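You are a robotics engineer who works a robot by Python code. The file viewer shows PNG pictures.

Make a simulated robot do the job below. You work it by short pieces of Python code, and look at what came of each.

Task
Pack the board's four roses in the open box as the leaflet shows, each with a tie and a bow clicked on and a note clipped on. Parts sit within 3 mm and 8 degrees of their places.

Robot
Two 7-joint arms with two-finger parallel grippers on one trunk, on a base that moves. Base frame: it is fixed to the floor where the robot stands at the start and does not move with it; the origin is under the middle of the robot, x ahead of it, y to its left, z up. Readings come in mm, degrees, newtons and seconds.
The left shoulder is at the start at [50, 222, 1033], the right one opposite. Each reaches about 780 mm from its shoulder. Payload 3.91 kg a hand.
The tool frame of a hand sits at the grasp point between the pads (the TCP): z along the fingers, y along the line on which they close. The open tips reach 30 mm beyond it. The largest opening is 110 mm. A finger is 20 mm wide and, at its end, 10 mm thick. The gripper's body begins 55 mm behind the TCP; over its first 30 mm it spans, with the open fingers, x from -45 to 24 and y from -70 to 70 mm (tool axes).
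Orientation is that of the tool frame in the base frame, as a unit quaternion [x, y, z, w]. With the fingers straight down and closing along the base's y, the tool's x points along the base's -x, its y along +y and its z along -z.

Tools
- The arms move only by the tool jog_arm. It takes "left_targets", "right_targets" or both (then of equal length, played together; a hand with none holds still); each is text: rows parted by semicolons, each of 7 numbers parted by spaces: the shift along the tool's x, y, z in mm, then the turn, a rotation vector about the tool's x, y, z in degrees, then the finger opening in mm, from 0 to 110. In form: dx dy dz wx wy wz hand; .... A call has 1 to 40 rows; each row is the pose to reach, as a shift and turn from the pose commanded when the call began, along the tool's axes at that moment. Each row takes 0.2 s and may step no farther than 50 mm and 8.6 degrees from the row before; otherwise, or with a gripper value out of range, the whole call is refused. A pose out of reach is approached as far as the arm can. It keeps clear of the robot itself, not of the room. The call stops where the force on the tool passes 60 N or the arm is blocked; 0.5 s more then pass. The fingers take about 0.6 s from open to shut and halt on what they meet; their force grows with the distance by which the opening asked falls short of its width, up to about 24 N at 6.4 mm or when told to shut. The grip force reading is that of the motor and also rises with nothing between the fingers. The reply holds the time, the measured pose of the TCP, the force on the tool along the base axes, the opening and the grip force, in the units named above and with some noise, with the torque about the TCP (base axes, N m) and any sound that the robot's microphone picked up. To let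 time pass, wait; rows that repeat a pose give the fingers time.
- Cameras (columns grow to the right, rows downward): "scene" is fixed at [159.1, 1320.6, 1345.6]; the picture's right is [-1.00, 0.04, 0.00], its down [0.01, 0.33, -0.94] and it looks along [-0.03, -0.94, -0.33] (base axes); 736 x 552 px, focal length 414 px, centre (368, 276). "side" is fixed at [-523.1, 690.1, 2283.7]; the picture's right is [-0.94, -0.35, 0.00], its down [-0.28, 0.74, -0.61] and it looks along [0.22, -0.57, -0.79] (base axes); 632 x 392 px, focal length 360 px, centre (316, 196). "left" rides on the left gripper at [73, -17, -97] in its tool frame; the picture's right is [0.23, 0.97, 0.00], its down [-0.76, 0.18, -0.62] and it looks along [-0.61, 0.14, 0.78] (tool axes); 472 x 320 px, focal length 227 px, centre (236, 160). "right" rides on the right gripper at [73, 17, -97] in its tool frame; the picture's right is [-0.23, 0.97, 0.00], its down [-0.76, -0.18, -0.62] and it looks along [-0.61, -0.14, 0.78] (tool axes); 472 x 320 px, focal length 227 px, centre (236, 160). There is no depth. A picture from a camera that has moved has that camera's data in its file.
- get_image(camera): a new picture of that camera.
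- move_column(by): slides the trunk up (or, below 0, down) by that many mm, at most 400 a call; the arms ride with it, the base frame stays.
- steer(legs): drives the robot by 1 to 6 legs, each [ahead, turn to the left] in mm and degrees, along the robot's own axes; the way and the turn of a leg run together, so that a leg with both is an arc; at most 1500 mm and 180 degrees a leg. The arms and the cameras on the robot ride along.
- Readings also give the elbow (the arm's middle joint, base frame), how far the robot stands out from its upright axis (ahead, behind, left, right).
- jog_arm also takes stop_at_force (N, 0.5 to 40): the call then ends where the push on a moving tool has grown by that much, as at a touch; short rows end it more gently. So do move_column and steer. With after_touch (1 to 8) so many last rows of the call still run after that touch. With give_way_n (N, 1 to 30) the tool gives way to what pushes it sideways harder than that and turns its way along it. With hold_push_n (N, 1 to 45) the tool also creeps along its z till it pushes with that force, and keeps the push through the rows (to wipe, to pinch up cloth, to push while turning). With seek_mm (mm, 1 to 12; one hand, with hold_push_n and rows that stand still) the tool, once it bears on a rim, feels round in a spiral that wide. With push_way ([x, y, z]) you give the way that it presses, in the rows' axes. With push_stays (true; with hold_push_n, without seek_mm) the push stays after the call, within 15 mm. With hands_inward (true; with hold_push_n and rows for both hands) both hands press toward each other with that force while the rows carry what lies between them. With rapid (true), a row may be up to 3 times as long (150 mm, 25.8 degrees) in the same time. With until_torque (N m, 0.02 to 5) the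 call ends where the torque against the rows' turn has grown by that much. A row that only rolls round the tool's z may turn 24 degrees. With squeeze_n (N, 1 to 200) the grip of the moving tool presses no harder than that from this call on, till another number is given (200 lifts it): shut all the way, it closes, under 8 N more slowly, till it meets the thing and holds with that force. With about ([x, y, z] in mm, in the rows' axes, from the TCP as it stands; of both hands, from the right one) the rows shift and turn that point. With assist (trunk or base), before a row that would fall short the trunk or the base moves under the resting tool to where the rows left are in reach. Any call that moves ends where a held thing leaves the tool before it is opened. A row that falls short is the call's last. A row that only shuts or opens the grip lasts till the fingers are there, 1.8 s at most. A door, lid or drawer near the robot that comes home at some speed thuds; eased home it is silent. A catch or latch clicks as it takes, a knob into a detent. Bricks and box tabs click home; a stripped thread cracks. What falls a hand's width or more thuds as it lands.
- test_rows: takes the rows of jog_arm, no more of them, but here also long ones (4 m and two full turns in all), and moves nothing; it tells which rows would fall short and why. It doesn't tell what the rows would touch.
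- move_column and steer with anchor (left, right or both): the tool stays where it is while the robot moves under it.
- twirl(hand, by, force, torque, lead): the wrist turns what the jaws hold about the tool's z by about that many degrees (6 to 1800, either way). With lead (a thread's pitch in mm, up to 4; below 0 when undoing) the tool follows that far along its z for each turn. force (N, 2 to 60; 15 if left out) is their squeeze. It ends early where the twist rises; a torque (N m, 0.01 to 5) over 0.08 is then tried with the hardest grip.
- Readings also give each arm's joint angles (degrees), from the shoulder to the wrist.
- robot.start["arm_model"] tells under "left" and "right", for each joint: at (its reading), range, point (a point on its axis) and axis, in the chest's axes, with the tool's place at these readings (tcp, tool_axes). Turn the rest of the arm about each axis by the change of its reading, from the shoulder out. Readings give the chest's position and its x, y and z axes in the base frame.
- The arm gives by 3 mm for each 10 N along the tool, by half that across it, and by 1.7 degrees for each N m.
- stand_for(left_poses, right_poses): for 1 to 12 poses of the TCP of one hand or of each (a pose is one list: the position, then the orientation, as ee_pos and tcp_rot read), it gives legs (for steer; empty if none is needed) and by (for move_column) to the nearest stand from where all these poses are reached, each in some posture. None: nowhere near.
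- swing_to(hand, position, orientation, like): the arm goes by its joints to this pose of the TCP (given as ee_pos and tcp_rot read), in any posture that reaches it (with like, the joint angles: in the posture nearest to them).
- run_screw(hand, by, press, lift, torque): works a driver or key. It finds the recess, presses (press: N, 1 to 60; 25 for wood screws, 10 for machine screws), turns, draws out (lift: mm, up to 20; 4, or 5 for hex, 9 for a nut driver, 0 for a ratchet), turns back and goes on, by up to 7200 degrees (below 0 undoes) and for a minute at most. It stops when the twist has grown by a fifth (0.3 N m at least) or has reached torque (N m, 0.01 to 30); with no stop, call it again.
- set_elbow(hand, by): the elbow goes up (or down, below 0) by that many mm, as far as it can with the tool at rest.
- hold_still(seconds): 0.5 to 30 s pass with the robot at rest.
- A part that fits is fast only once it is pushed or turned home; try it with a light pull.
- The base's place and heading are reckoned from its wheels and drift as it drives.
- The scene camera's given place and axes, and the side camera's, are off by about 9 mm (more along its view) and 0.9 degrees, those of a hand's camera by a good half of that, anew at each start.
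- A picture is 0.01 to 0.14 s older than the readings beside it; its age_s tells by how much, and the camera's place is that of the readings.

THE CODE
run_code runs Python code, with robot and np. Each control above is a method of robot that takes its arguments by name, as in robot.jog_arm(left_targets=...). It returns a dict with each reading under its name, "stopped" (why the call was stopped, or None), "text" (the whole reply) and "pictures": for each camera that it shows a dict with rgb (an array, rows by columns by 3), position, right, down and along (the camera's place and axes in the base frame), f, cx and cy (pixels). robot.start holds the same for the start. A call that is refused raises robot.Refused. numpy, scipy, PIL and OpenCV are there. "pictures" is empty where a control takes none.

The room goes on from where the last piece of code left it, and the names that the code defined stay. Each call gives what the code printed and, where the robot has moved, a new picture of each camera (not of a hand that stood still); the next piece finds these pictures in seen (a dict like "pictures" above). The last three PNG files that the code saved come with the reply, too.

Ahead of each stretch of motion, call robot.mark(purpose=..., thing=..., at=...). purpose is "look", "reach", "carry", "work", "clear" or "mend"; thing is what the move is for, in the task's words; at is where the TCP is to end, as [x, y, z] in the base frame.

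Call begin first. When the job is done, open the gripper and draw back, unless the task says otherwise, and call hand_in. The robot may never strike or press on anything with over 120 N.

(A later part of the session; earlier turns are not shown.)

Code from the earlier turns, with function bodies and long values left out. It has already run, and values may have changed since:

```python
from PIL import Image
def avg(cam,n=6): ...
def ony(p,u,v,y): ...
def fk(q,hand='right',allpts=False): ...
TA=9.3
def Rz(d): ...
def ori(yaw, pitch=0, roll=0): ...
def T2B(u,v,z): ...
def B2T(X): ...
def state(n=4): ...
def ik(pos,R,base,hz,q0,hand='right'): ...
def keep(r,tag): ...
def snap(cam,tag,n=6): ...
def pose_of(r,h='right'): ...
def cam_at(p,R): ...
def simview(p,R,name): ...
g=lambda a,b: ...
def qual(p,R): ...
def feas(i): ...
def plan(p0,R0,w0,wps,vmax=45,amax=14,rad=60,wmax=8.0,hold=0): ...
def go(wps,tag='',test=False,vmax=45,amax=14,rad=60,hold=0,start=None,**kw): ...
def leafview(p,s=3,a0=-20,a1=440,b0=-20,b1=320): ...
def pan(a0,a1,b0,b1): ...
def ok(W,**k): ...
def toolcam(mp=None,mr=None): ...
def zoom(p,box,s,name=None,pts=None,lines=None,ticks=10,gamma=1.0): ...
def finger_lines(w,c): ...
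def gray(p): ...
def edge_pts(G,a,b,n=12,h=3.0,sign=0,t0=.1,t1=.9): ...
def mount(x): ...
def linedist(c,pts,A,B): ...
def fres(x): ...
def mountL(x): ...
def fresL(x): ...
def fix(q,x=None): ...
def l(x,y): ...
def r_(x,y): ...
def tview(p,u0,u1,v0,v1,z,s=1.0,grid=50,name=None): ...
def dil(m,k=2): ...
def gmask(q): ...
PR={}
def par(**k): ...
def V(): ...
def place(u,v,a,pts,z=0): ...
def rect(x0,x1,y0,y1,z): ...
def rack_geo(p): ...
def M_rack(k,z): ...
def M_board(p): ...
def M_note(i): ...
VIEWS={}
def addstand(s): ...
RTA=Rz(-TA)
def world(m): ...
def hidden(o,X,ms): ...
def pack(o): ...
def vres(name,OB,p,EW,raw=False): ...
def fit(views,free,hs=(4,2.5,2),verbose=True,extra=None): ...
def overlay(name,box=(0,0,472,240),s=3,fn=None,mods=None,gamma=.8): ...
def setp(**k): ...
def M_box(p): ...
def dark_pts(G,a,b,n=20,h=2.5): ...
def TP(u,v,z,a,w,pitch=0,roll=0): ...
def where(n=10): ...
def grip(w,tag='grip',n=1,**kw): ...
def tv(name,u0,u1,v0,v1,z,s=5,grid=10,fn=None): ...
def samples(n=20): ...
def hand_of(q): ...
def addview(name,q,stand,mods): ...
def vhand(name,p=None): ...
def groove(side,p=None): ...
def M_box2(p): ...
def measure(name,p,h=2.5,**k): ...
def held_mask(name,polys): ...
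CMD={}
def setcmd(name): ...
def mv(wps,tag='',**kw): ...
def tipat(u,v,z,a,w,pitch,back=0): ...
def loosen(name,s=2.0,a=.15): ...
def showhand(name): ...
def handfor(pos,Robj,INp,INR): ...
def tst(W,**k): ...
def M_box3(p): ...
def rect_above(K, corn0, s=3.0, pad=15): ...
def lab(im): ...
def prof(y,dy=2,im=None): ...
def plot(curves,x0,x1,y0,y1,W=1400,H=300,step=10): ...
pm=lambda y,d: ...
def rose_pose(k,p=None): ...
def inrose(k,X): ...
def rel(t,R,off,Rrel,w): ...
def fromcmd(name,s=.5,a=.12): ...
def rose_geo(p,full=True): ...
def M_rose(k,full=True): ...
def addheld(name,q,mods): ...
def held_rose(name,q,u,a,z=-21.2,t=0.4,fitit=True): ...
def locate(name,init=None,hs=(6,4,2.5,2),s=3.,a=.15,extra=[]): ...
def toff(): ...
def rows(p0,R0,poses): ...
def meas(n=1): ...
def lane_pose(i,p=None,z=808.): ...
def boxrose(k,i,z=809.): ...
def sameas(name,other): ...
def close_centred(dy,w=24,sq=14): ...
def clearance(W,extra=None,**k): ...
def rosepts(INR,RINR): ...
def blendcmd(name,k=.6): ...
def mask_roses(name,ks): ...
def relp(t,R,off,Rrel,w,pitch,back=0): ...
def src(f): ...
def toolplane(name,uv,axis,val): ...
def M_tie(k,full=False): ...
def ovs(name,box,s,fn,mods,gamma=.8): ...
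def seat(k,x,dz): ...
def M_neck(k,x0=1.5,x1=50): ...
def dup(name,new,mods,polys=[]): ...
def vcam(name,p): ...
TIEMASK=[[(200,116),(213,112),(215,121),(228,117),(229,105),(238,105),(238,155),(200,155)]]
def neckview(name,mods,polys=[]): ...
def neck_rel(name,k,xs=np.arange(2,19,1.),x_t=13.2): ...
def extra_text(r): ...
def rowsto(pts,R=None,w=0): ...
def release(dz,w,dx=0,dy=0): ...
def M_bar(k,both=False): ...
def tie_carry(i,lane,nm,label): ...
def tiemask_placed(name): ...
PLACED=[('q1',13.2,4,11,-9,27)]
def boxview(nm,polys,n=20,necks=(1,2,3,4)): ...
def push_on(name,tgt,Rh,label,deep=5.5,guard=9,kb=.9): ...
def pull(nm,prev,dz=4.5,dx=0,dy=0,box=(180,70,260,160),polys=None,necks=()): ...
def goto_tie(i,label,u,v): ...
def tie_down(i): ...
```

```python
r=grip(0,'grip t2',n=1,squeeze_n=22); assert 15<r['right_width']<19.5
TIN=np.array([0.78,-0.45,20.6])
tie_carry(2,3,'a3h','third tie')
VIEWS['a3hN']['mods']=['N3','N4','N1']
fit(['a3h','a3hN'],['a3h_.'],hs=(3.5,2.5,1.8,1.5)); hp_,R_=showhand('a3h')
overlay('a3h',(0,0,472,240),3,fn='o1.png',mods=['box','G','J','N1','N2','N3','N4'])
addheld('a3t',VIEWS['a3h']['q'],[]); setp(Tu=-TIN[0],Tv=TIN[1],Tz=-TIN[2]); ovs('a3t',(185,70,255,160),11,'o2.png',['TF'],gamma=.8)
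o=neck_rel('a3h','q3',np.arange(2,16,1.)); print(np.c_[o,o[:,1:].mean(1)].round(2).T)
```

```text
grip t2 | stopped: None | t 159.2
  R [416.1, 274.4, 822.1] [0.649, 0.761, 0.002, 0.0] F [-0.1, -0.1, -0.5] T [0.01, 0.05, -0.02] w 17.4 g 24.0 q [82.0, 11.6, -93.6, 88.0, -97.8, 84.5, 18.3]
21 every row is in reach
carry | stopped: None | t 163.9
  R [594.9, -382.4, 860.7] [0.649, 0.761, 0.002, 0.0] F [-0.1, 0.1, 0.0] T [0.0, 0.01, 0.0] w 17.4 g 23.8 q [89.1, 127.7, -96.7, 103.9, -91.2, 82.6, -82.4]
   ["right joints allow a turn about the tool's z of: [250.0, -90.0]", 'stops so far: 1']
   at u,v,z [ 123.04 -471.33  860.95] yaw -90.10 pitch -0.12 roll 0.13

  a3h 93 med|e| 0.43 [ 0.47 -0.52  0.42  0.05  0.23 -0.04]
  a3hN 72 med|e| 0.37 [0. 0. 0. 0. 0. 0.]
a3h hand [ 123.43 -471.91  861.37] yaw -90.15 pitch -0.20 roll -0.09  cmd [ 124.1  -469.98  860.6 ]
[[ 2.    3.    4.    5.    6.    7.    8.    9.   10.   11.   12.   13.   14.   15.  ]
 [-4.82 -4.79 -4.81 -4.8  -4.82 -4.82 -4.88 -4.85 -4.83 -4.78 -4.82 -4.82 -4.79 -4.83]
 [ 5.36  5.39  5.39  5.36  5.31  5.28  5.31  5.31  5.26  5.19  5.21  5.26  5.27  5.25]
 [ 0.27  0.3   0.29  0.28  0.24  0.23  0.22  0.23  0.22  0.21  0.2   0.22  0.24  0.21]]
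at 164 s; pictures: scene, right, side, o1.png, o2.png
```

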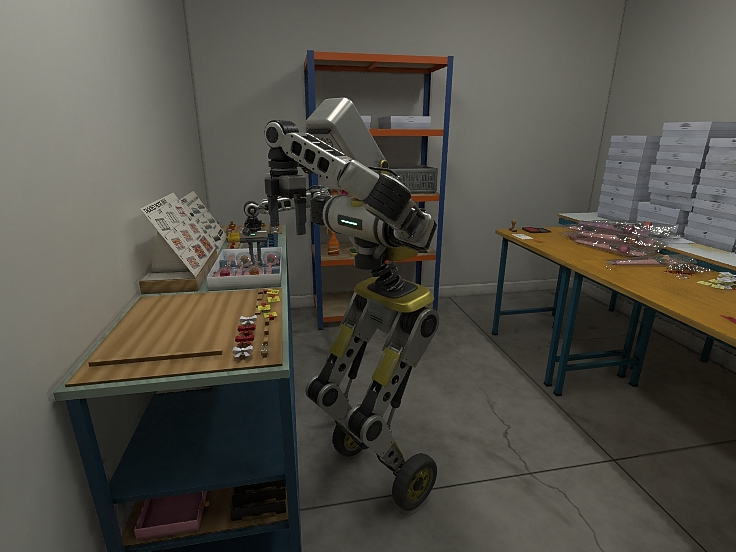

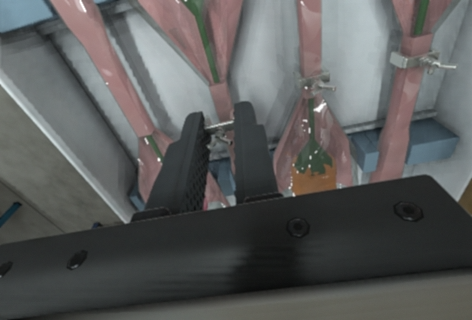

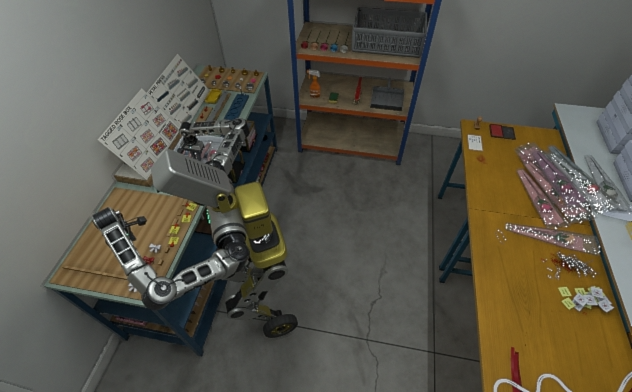

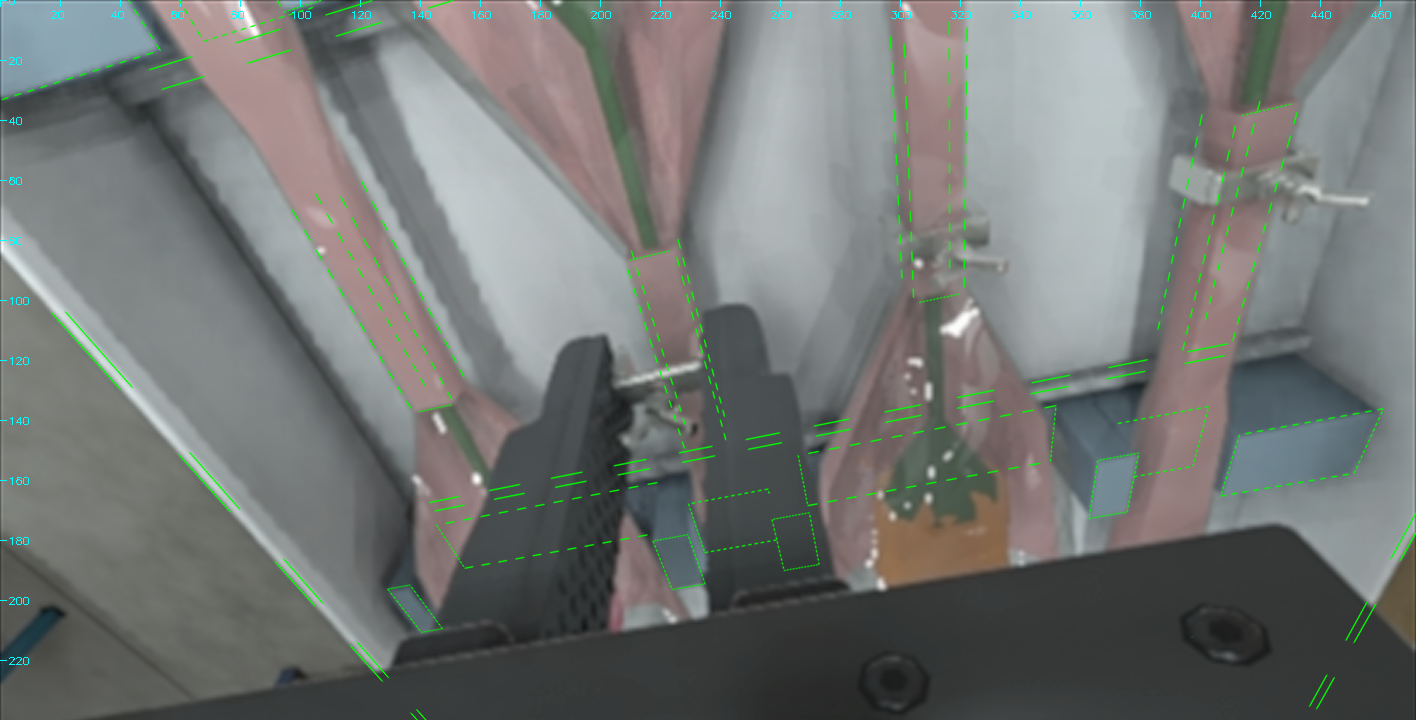

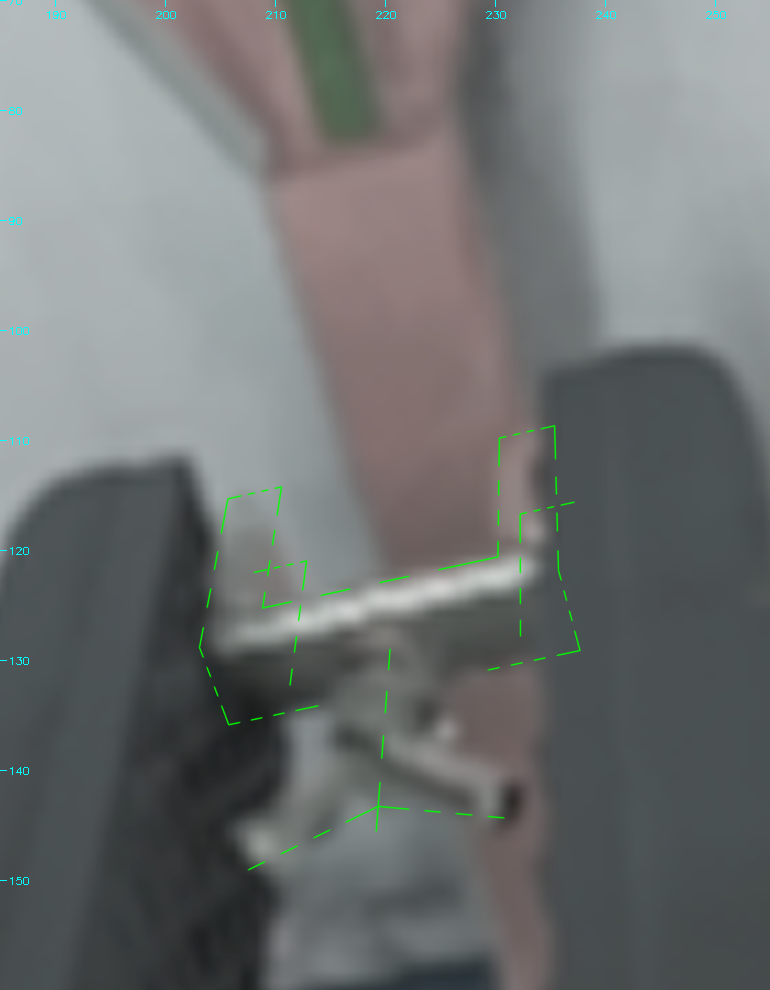

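```python
def refit(nm,lanes=(1,2,3,4),keys='uv'):
    fit([nm],[nm+'_.'],hs=(2.5,1.8,1.5)); hp_,R_=showhand(nm)
    VIEWS[nm+'N']['mods']=['N%d'%i for i in lanes]
    for i in lanes:
        for k,s in zip('uva',(1.5,1.5,.3)): PR['q%d%s'%(i,k)][1]=PR['q%d%s'%(i,k)][0]; PR['q%d%s'%(i,k)][2]=s
    fit([nm+'N'],['q%d[%s]'%(i,keys) for i in lanes],hs=(2.5,1.8,1.5)); return hp_,R_
hp_,R_=refit('a3h')
o=neck_rel('a3h','q3',np.arange(2,16,1.)); print(np.c_[o,o[:,1:].mean(1)].round(2).T)
```

```text
a3h 93 med|e| 0.08 [-0.48 -0.27  0.33 -0.01  0.03  0.11]
a3h hand [ 122.53 -471.52  861.28] yaw -89.99 pitch -0.12 roll 0.09  cmd [ 124.1  -469.98  860.6 ]
q4u=63.34(0.12) q4v=-480.29(0.27) q1u=239.95(0.18) q1v=-455.91(0.11) q2u=179.47(0.09) q2v=-479.20(1.50) q3u=122.92(0.11) q3v=-455.43(0.18)
  a3hN 101 med|e| 0.24 [0. 0. 0. 0. 0. 0.]
[[ 2.    3.    4.    5.    6.    7.    8.    9.   10.   11.   12.   13.   14.   15.  ]
 [-4.81 -4.77 -4.83 -4.79 -4.79 -4.8  -4.86 -4.85 -4.83 -4.77 -4.8  -4.81 -4.76 -4.79]
 [ 5.39  5.41  5.42  5.4   5.33  5.34  5.34  5.34  5.31  5.26  5.25  5.28  5.33  5.29]
 [ 0.29  0.32  0.3   0.3   0.27  0.27  0.24  0.24  0.24  0.25  0.23  0.23  0.29  0.25]]
at 164 s; pictures: none, as the robot has not moved
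```

```python
s_=np.array([123.1,-469.0,816.5]); Rh=ori(TA-90.0); tgt=s_-RTA@Rh@TIN; print(tgt)
r=push_on('a3h',tgt,Rh,'third tie',deep=4.5,kb=.75)
q=boxview('a3p',TIEMASK); hp_,R_=refit('a3p',(3,)); print('tie in rose',Rz(PR['q3a'][0]).T@(hp_+R_@TIN-rose_pose('q3')[0]))
ovs('a3p',(170,70,280,190),8,'o1.png',['N3'])
```

```text
[ 123.55 -469.78  837.1 ]
press | stopped: stopped in row 12 (right hand): the force on the tool changed by as much as was asked; the commanded pose now lies on the row's line, as far along as the tool got | t 166.8
  R [595.9, -380.2, 838.4] [0.649, 0.761, 0.002, 0.001] F [-1.2, -0.3, 3.4] T [0.01, 0.0, -0.03] w 17.4 g 23.8 q [89.3, 126.8, -100.6, 103.3, -92.1, 79.0, -82.0]
['heard: snap', 'stops so far: 1', "stopped in row 12 (right hand): the force on the tool changed by as much as was asked; the commanded pose now lies on the row's line, as far along as the tool got"]
   at u,v,z [ 124.31 -469.97  837.75] yaw -90.07 pitch -0.07 roll 0.10

  a3p 57 med|e| 0.10 [-0.86 -0.53  0.49  0.03  0.04  0.06]
a3p hand [ 123.37 -470.36  838.23] yaw -90.01 pitch -0.10 roll 0.07  cmd [ 124.31 -469.97  837.75]
q3u=123.41(0.12) q3v=-455.87(0.14)
  a3pN 9 med|e| 0.22 [0. 0. 0. 0. 0. 0.]
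tie in rose [13.67 -0.42  8.49]
at 167 s; pictures: scene, right, side, o1.png
```

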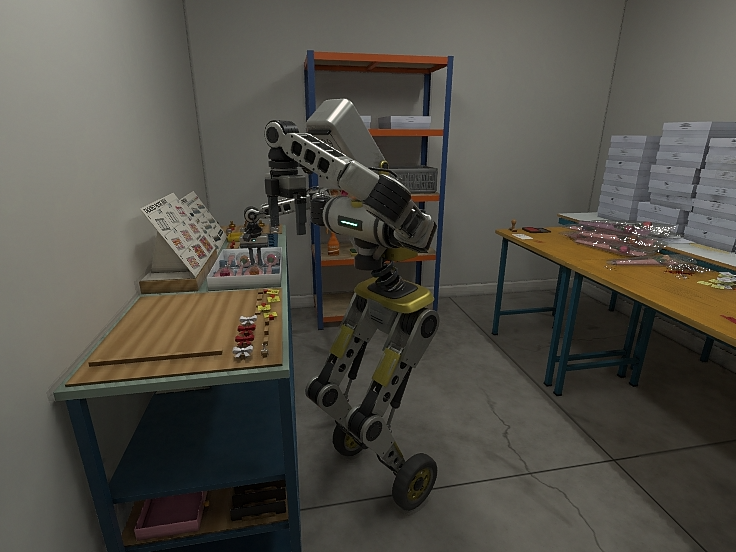

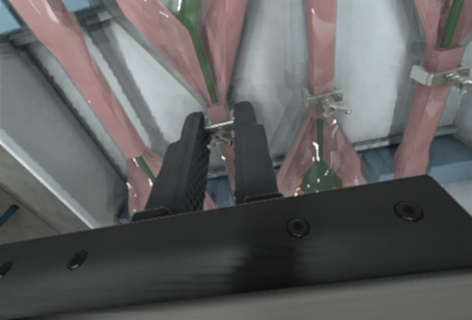

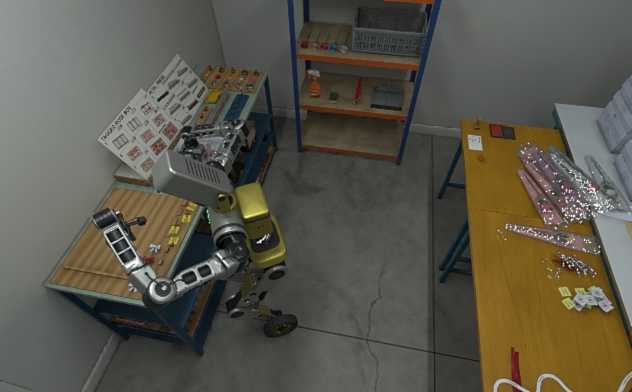

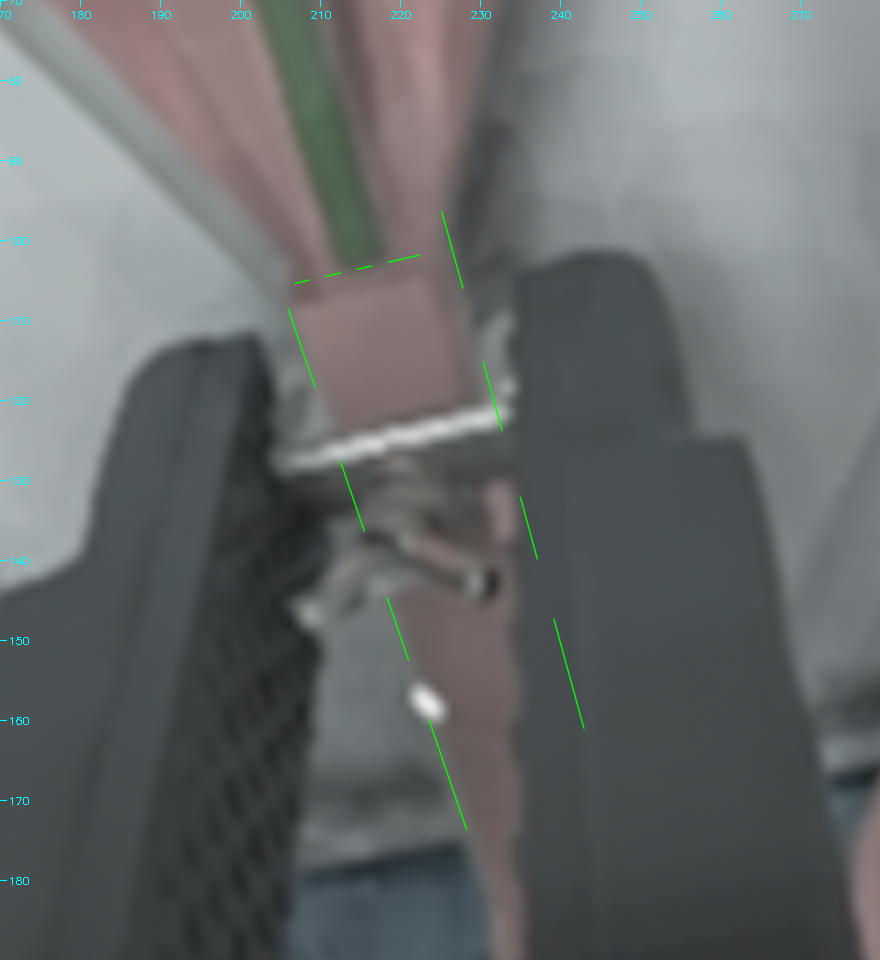

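```python
PR['q3v'][0]=-457.0
pull('a3u','a3p',dz=5,dx=0,dy=0,box=(170,40,260,190),necks=())
```

```text
pull | stopped: None | t 167.4
  R [595.7, -381.0, 842.4] [0.648, 0.762, 0.001, 0.001] F [0.8, -0.3, -0.4] T [0.01, -0.01, 0.0] w 17.4 g 24.2 q [89.0, 127.0, -99.6, 103.5, -91.8, 79.7, -82.0]
['stops so far: 1']
a3u hand [ 123.98 -470.39  843.18] yaw -89.94 pitch -0.10 roll 0.02  cmd [ 124.31 -469.97  842.75]
at 167 s; pictures: scene, right, side, o1.png
```

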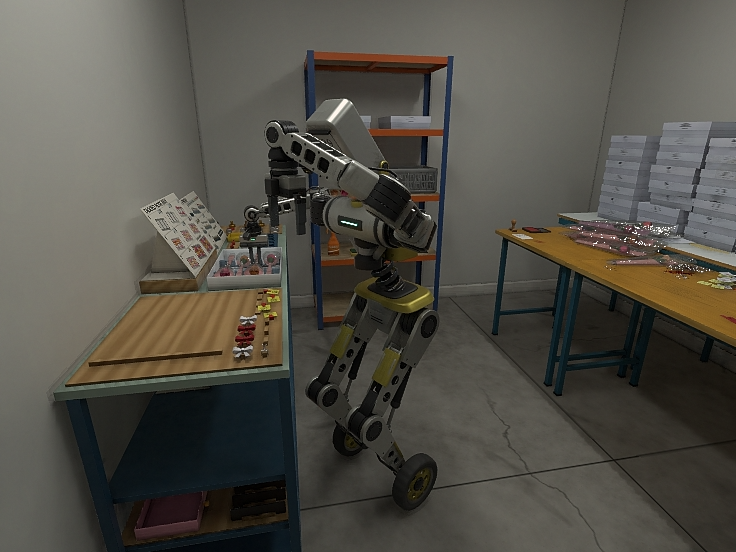

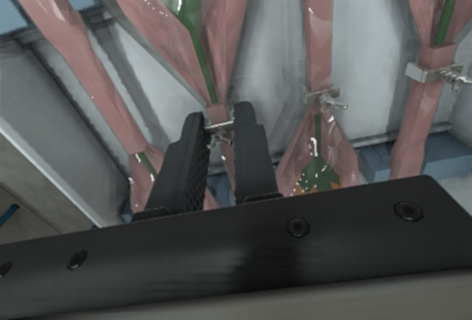

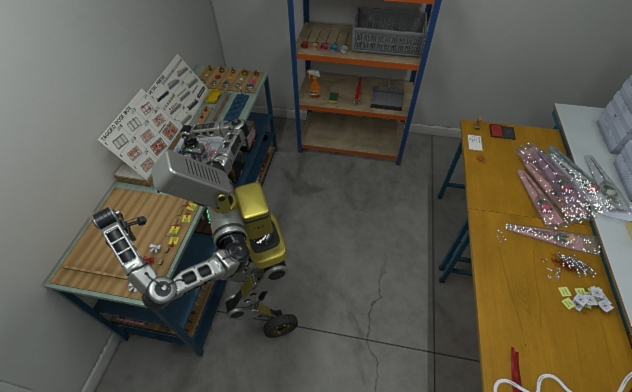

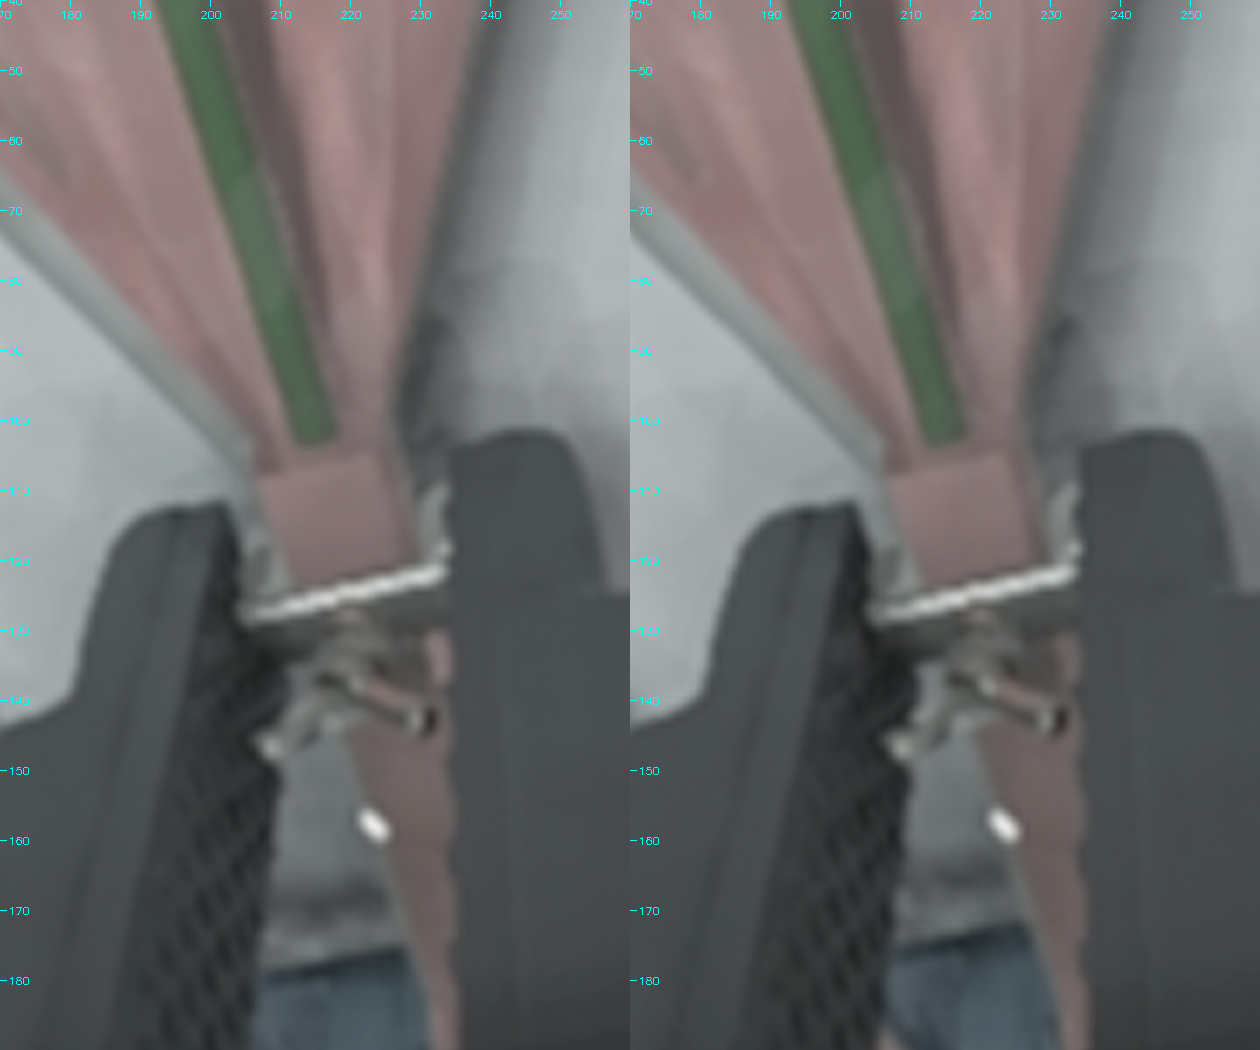

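```python
robot.mark(purpose='clear',thing='third tie',at=[float(x) for x in CMD['p']+[0,0,60]])
release(4.9,29,dx=0,dy=-.6); PLACED.append(('q3',12.8,4,11,-9,27))
q=boxview('a3o',[],12); ovs('a3o',(170,70,280,170),8,'o2.png',[])
setp(t3u=50.3,k3u=50.0,t3v=270.3,k3v=270.4)
goto_tie(3,'fourth tie',50.3,270.3)
```

```text
release | stopped: None | t 168.5
  R [595.1, -380.8, 838.4] [0.649, 0.761, 0.001, -0.001] F [-0.1, -0.9, -0.4] T [0.0, 0.0, 0.0] w 29.1 g 0.1 q [89.0, 127.0, -100.4, 103.5, -92.0, 78.8, -82.1]
['right_mean force: [0.01, 0.08, 0.12]', 'stops so far: 1']
22 every row is in reach
to tie | stopped: None | t 173.3
  R [405.5, 339.7, 854.3] [0.65, 0.76, 0.001, 0.001] F [0.2, 0.2, 0.3] T [-0.01, -0.03, -0.02] w 33.3 g 0.1 q [84.4, -1.5, -90.5, 69.1, -95.3, 87.7, 12.1]
   ["right joints allow a turn about the tool's z of: [160.0, -180.0]", 'stops so far: 1']
   at u,v,z [ 50.31 270.91 853.79] yaw -90.21 pitch -0.04 roll 0.21
at 173 s; pictures: scene, right, side, o2.png, o1.png
```

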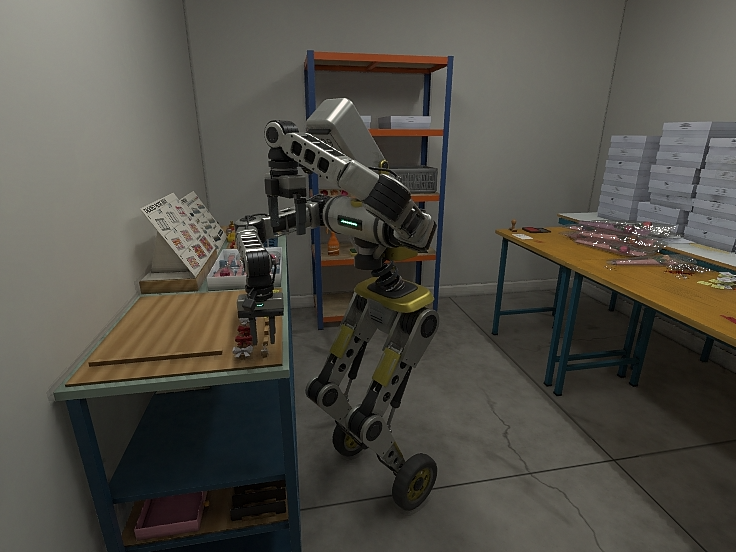

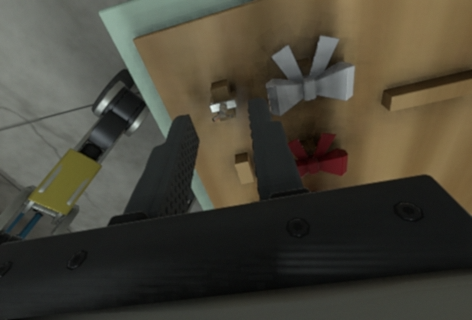

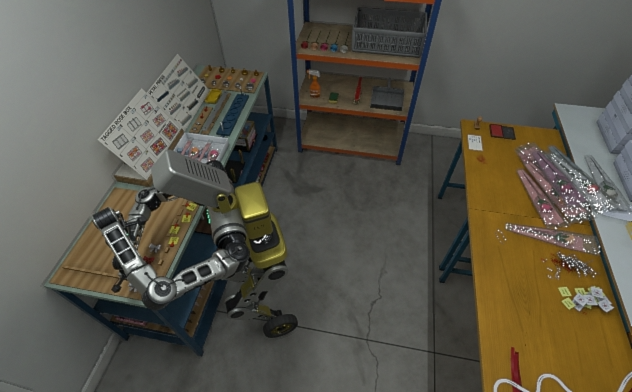

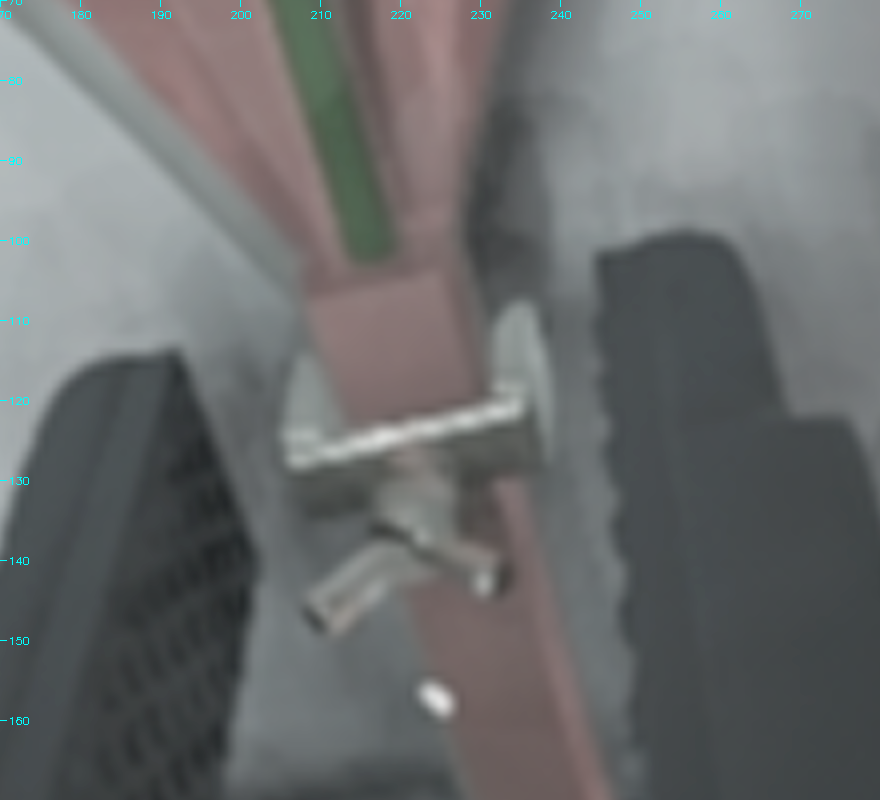

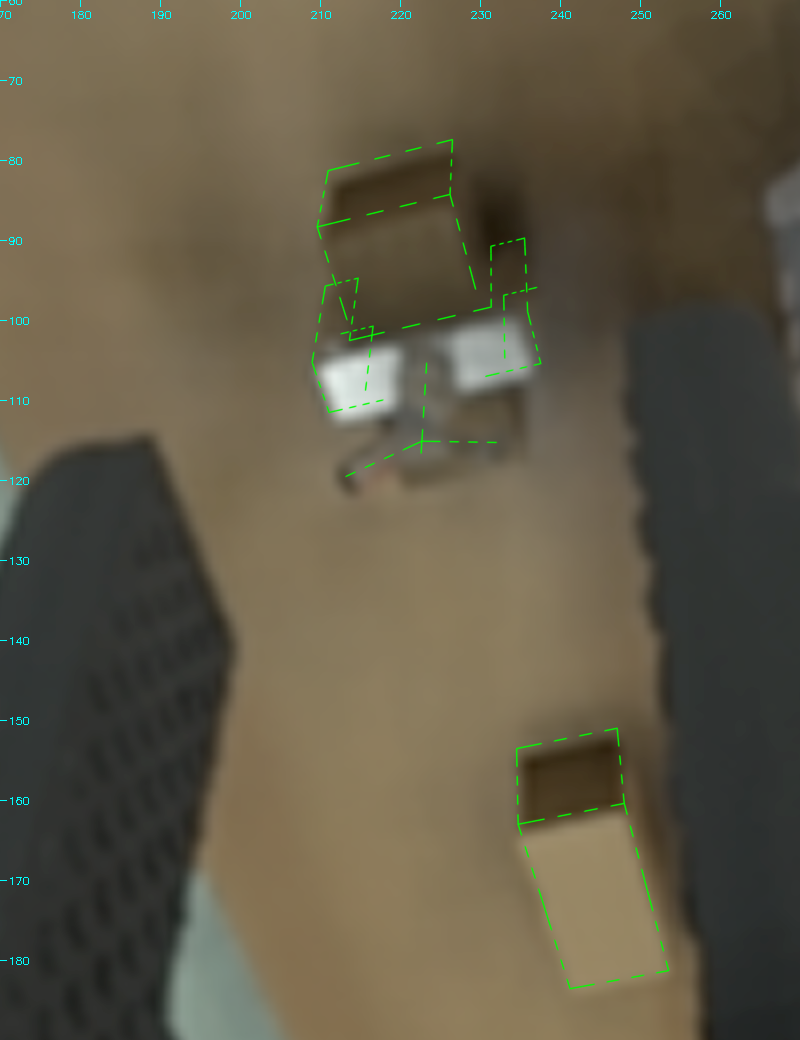

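```python
o=tie_down(3)
```

```text
t3u=50.77(0.27) t3v=270.17(0.17) k3u=50.23(0.18) k3v=270.34(0.15)
  t3h 90 med|e| 0.13 [-0.    0.79 -0.36 -0.   -0.02 -0.04]
t3h hand [ 50.44 271.69 853.43] yaw -90.25 pitch -0.04 roll 0.23  cmd [ 50.3 270.3 854. ]
down | stopped: None | t 174.8
  R [404.4, 337.7, 821.3] [0.647, 0.763, 0.0, -0.001] F [1.0, -0.1, -0.1] T [-0.03, -0.01, -0.02] w 27.0 g 0.0 q [81.3, -1.4, -92.5, 68.0, -97.2, 84.6, 10.9]
   ["right joints allow a turn about the tool's z of: [160.0, -180.0]", 'stops so far: 1']
   at u,v,z [ 50.54 269.29 821.49] yaw -89.73 pitch -0.10 roll -0.05
t3u=50.83(0.15) t3v=270.20(0.12) k3u=50.10(0.13) k3v=270.36(0.10)
  t3h 90 med|e| 0.16 [-0.08  0.79 -0.39 -0.01 -0.03 -0.03]
  t3g 92 med|e| 0.10 [ 0.85  0.49 -1.04  0.01 -0.   -0.01]
t3g hand [ 51.45 269.63 820.45] yaw -89.74 pitch -0.11 roll -0.05  cmd [ 50.8  270.06 821.2 ]
tie in hand [ 0.53 -0.6  20.12] bar [ 0.67 -1.32 36.  ]
at 175 s; pictures: scene, right, side, o1.png
```

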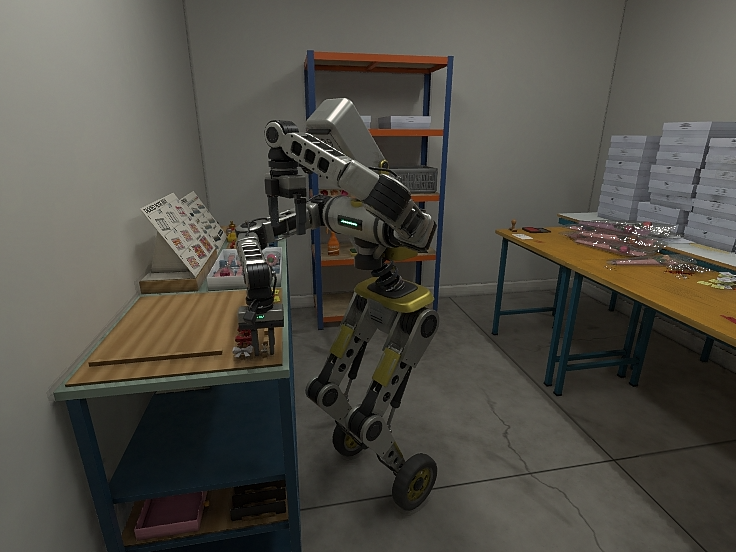

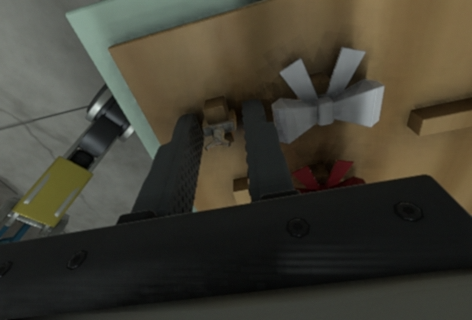

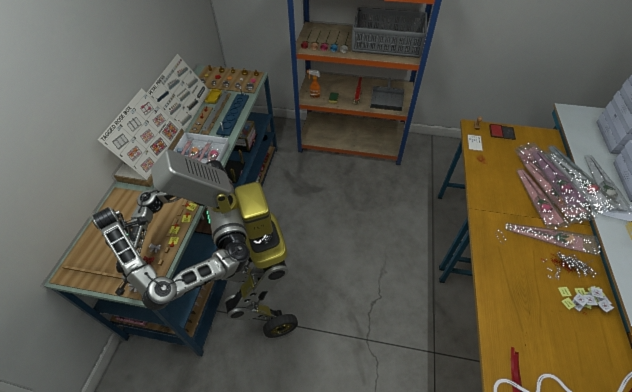

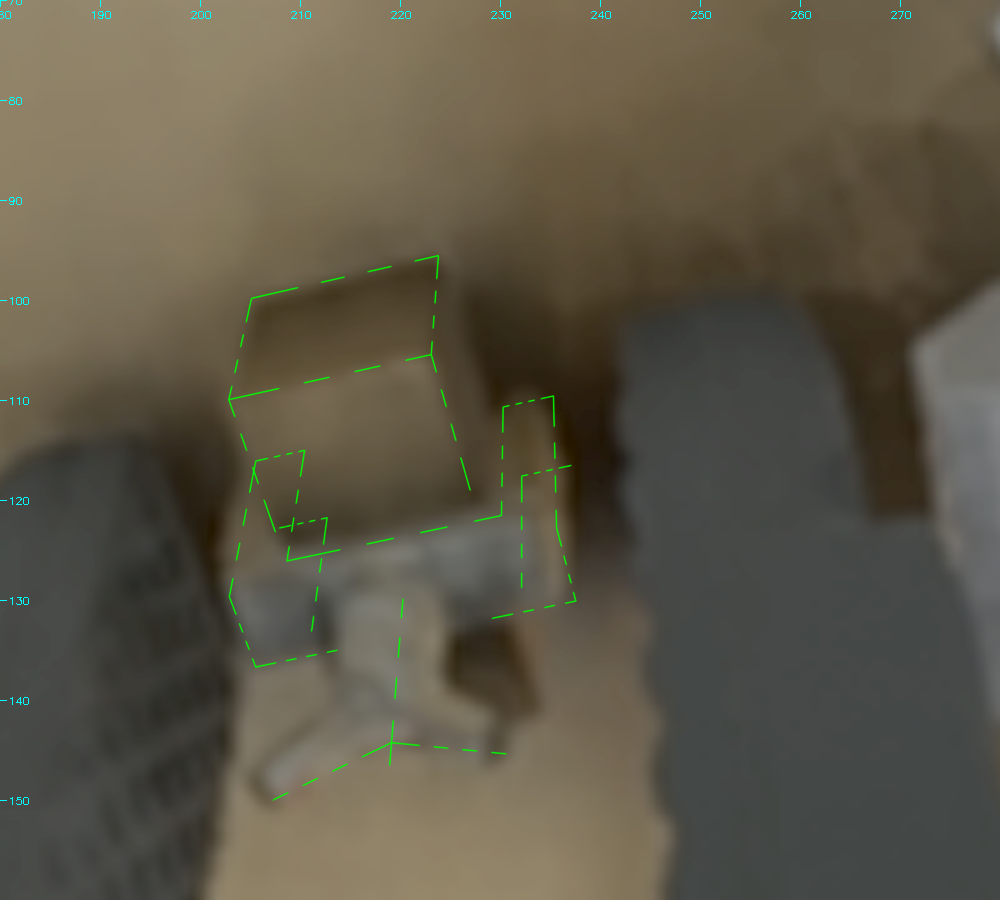

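```python
r=grip(0,'grip t3',n=1,squeeze_n=22); assert 15<r['right_width']<19.5
TIN=np.array([0.53,-0.5,20.15]); setp(q4u=64.0,q4v=-479.3)
tie_carry(3,4,'a4h','fourth tie')
hp_,R_=refit('a4h',(4,),'u')
overlay('a4h',(0,0,472,240),3,fn='o1.png',mods=['box','G','J','N1','N2','N3','N4'])
addheld('a4t',VIEWS['a4h']['q'],[]); setp(Tu=-TIN[0],Tv=TIN[1],Tz=-TIN[2]); ovs('a4t',(185,70,255,160),11,'o2.png',['TF'],gamma=.8)
o=neck_rel('a4h','q4',np.arange(10,46,2.)); print(np.c_[o,o[:,1:].mean(1)].round(2).T)
```

```text
grip t3 | stopped: None | t 175.4
  R [405.9, 337.7, 822.1] [0.647, 0.763, 0.0, -0.001] F [0.7, -0.3, 0.3] T [0.0, 0.0, 0.01] w 17.3 g 24.2 q [81.4, -1.4, -92.5, 68.1, -97.1, 84.7, 10.9]
23 every row is in reach
carry | stopped: None | t 180.4
  R [537.1, -387.4, 859.8] [0.647, 0.763, 0.0, -0.001] F [0.1, -0.8, 0.2] T [0.01, 0.01, -0.01] w 17.3 g 23.8 q [90.3, 138.9, -96.9, 114.0, -92.9, 84.0, -83.8]
   ["right joints allow a turn about the tool's z of: [260.0, -80.0]", 'stops so far: 1']
   at u,v,z [  65.   -467.93  860.4 ] yaw -89.74 pitch -0.02 roll -0.05

  a4h 71 med|e| 0.14 [-0.18 -0.69  0.17 -0.    0.    0.01]
a4h hand [  64.71 -468.58  860.57] yaw -89.73 pitch -0.02 roll -0.05  cmd [  64.57 -466.63  860.15]
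q4u=63.47(0.10)
  a4hN 34 med|e| 0.09 [0. 0. 0. 0. 0. 0.]
[[10.   12.   14.   16.   18.   20.   22.   24.   26.   28.   30.   32.   34.   36.   38.   40.   42.   44.  ]
 [  nan -6.   -6.   -5.96 -5.43 -5.49 -5.41 -5.36 -5.51 -5.56 -5.47 -5.38 -5.36 -5.4  -5.37 -5.36 -5.56 -5.95]
 [ 4.8   4.81  4.82  4.75  4.75  4.77  4.68  4.67  4.68  4.79  4.73  4.72  4.66  4.75  4.64  4.61  4.76  5.31]
 [  nan -0.6  -0.59 -0.6  -0.34 -0.36 -0.36 -0.35 -0.42 -0.38 -0.37 -0.33 -0.35 -0.33 -0.36 -0.37 -0.4  -0.32]]
at 180 s; pictures: scene, right, side, o1.png, o2.png
```

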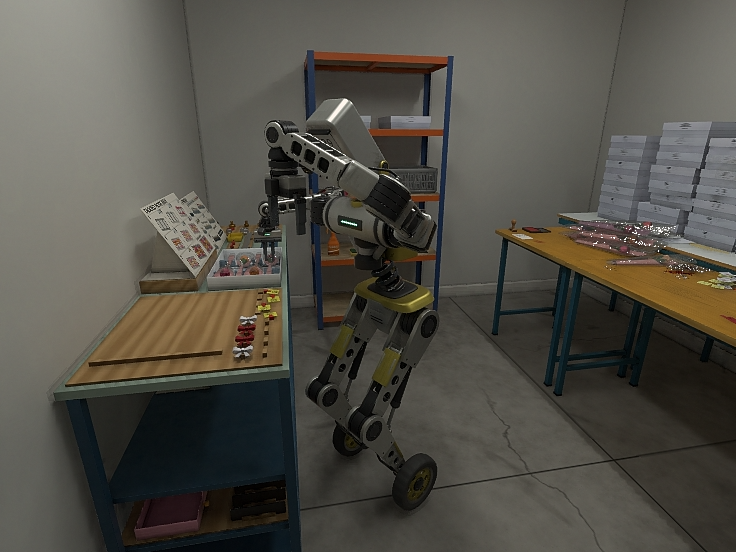

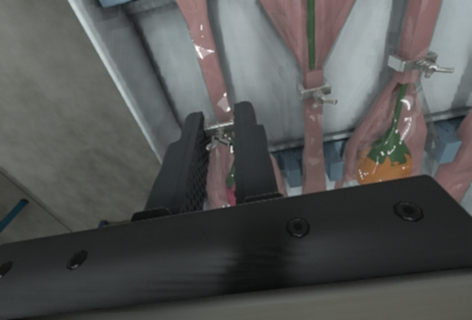

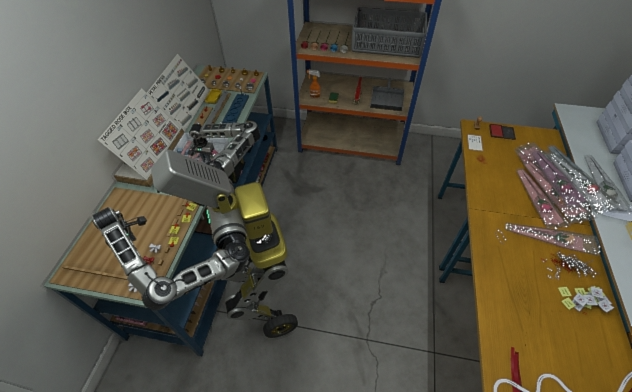

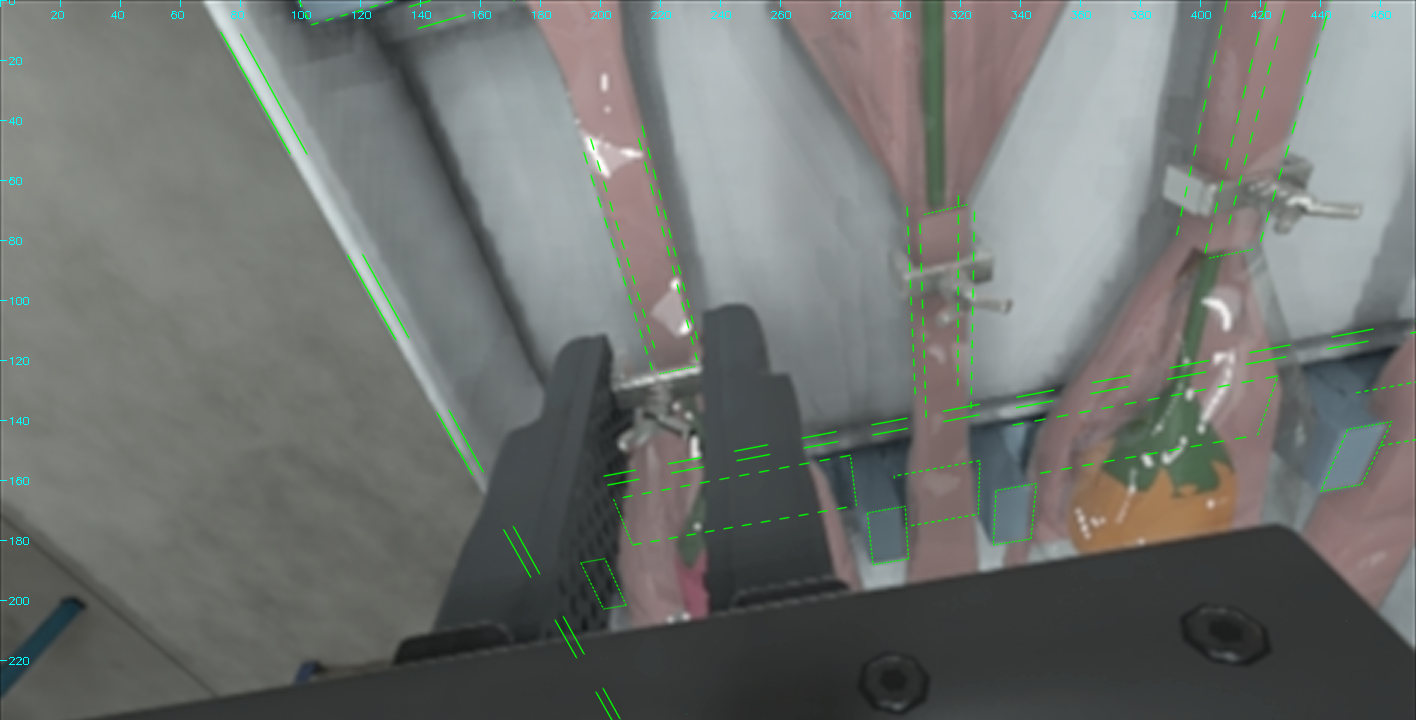

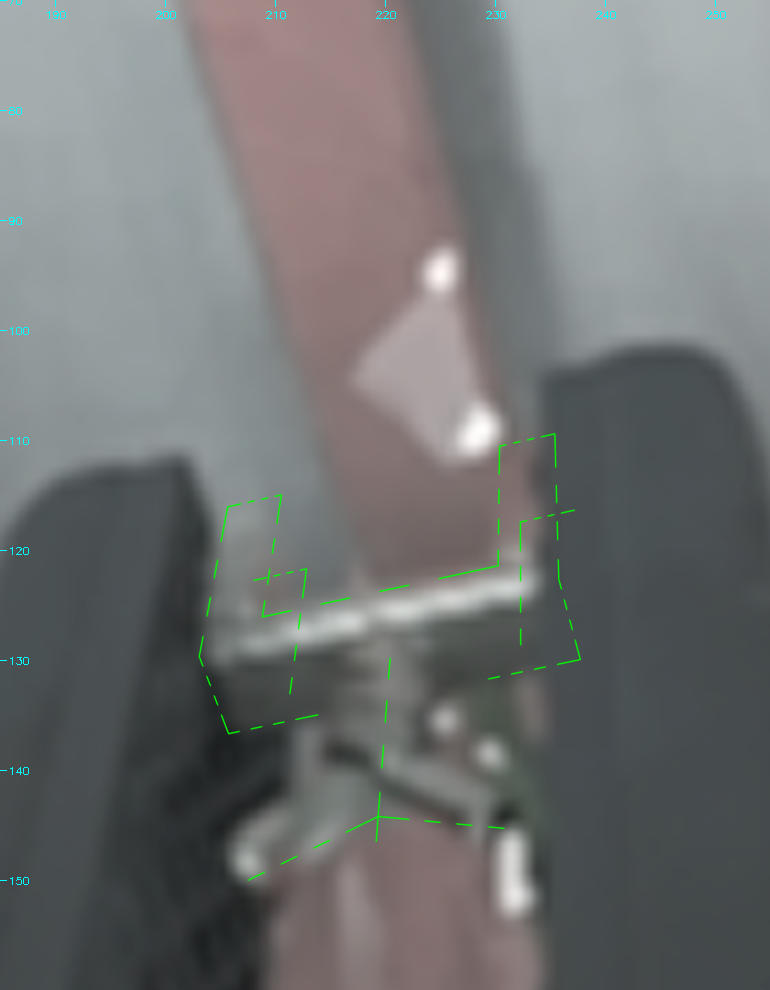

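```python
def bp(name,uv,z):
    c=vcam(name,V()); out=[]
    for u_,v_ in np.atleast_2d(uv):
        d=c['along']+c['right']*(u_-c['cx'])/c['f']+c['down']*(v_-c['cy'])/c['f']; out.append(c['position']+d*(z-c['position'][2])/d[2])
    return np.array(out)
ims=[]
for nm,u in(('a2h',180.5),('a4h',64),('a3h',64),('a3p',64),('l3s',64),('a3h',180)):
    ims.append(tv(nm,u-12,u+12,-495,-410,814,s=10,grid=5))
Image.fromarray(np.vstack(ims[:3])).save('o1.png'); Image.fromarray(np.vstack(ims[3:])).save('o2.png')
```

```text
at 180 s; pictures: o1.png, o2.png
```

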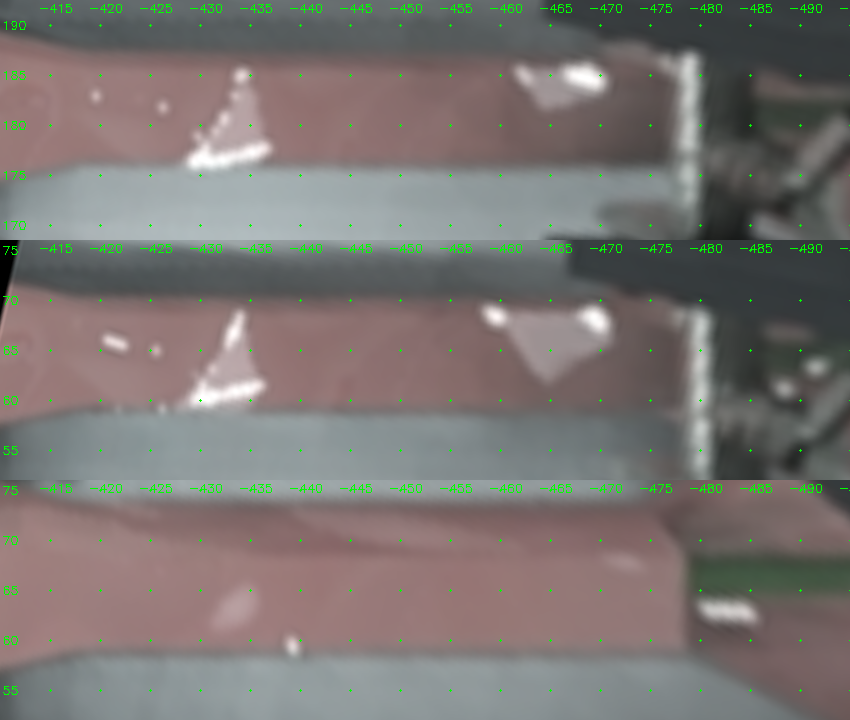

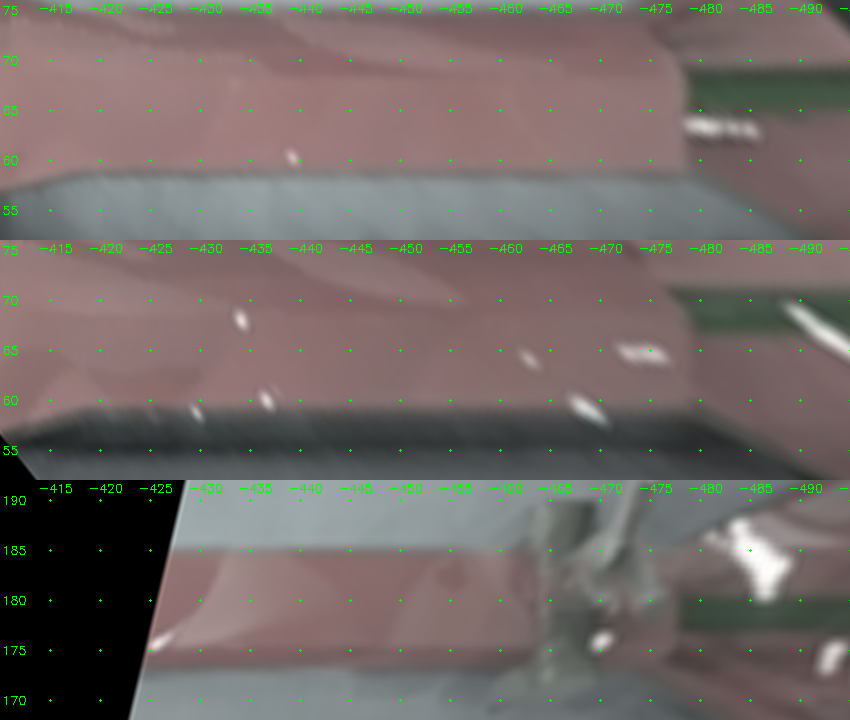

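```python
setp(q4v=-478.8)
s_=np.array([64.0,-465.8,816.8]); Rh=ori(TA-90.0); tgt=s_-RTA@Rh@TIN; print(tgt)
r=push_on('a4h',tgt,Rh,'fourth tie',deep=4.8,kb=.75)
q=boxview('a4p',TIEMASK); hp_,R_=refit('a4p',(4,),'u'); print('tie in rose',Rz(PR['q4a'][0]).T@(hp_+R_@TIN-rose_pose('q4')[0]))
if 'snap' in r['text']: pull('a4u','a4p',dz=5,dx=0,dy=0,box=(170,40,260,190),necks=())
```

```text
[  64.5  -466.33  836.95]
press | stopped: stopped in row 13 (right hand): the force on the tool changed by as much as was asked; the commanded pose now lies on the row's line, as far along as the tool got | t 183.7
  R [537.9, -384.6, 837.3] [0.647, 0.763, 0.0, -0.001] F [0.4, -0.4, 0.9] T [0.0, 0.04, 0.0] w 17.3 g 24.2 q [91.1, 138.3, -101.5, 113.7, -95.1, 80.6, -83.1]
['heard: snap', 'stops so far: 1', "stopped in row 13 (right hand): the force on the tool changed by as much as was asked; the commanded pose now lies on the row's line, as far along as the tool got"]
   at u,v,z [  66.22 -465.3   836.54] yaw -89.72 pitch -0.09 roll -0.08

  a4p 91 med|e| 0.38 [-0.58 -0.9   0.48  0.01  0.02 -0.02]
a4p hand [  65.5  -466.09  837.02] yaw -89.74 pitch -0.11 roll -0.10  cmd [  66.22 -465.3   836.54]
q4u=63.39(0.13)
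  a4pN 21 med|e| 0.33 [0. 0. 0. 0. 0. 0.]
tie in rose [13.28 -1.51  8.04]
pull | stopped: None | t 184.3
  R [537.3, -385.7, 841.0] [0.647, 0.763, 0.0, -0.002] F [0.8, 0.0, 0.4] T [0.01, -0.03, 0.0] w 17.3 g 24.1 q [90.8, 138.6, -100.6, 113.9, -94.6, 81.1, -83.4]
['stops so far: 1']
a4u hand [  64.08 -466.65  841.39] yaw -89.74 pitch -0.13 roll -0.10  cmd [  66.22 -465.3   841.54]
at 184 s; pictures: scene, right, side, o1.png
```

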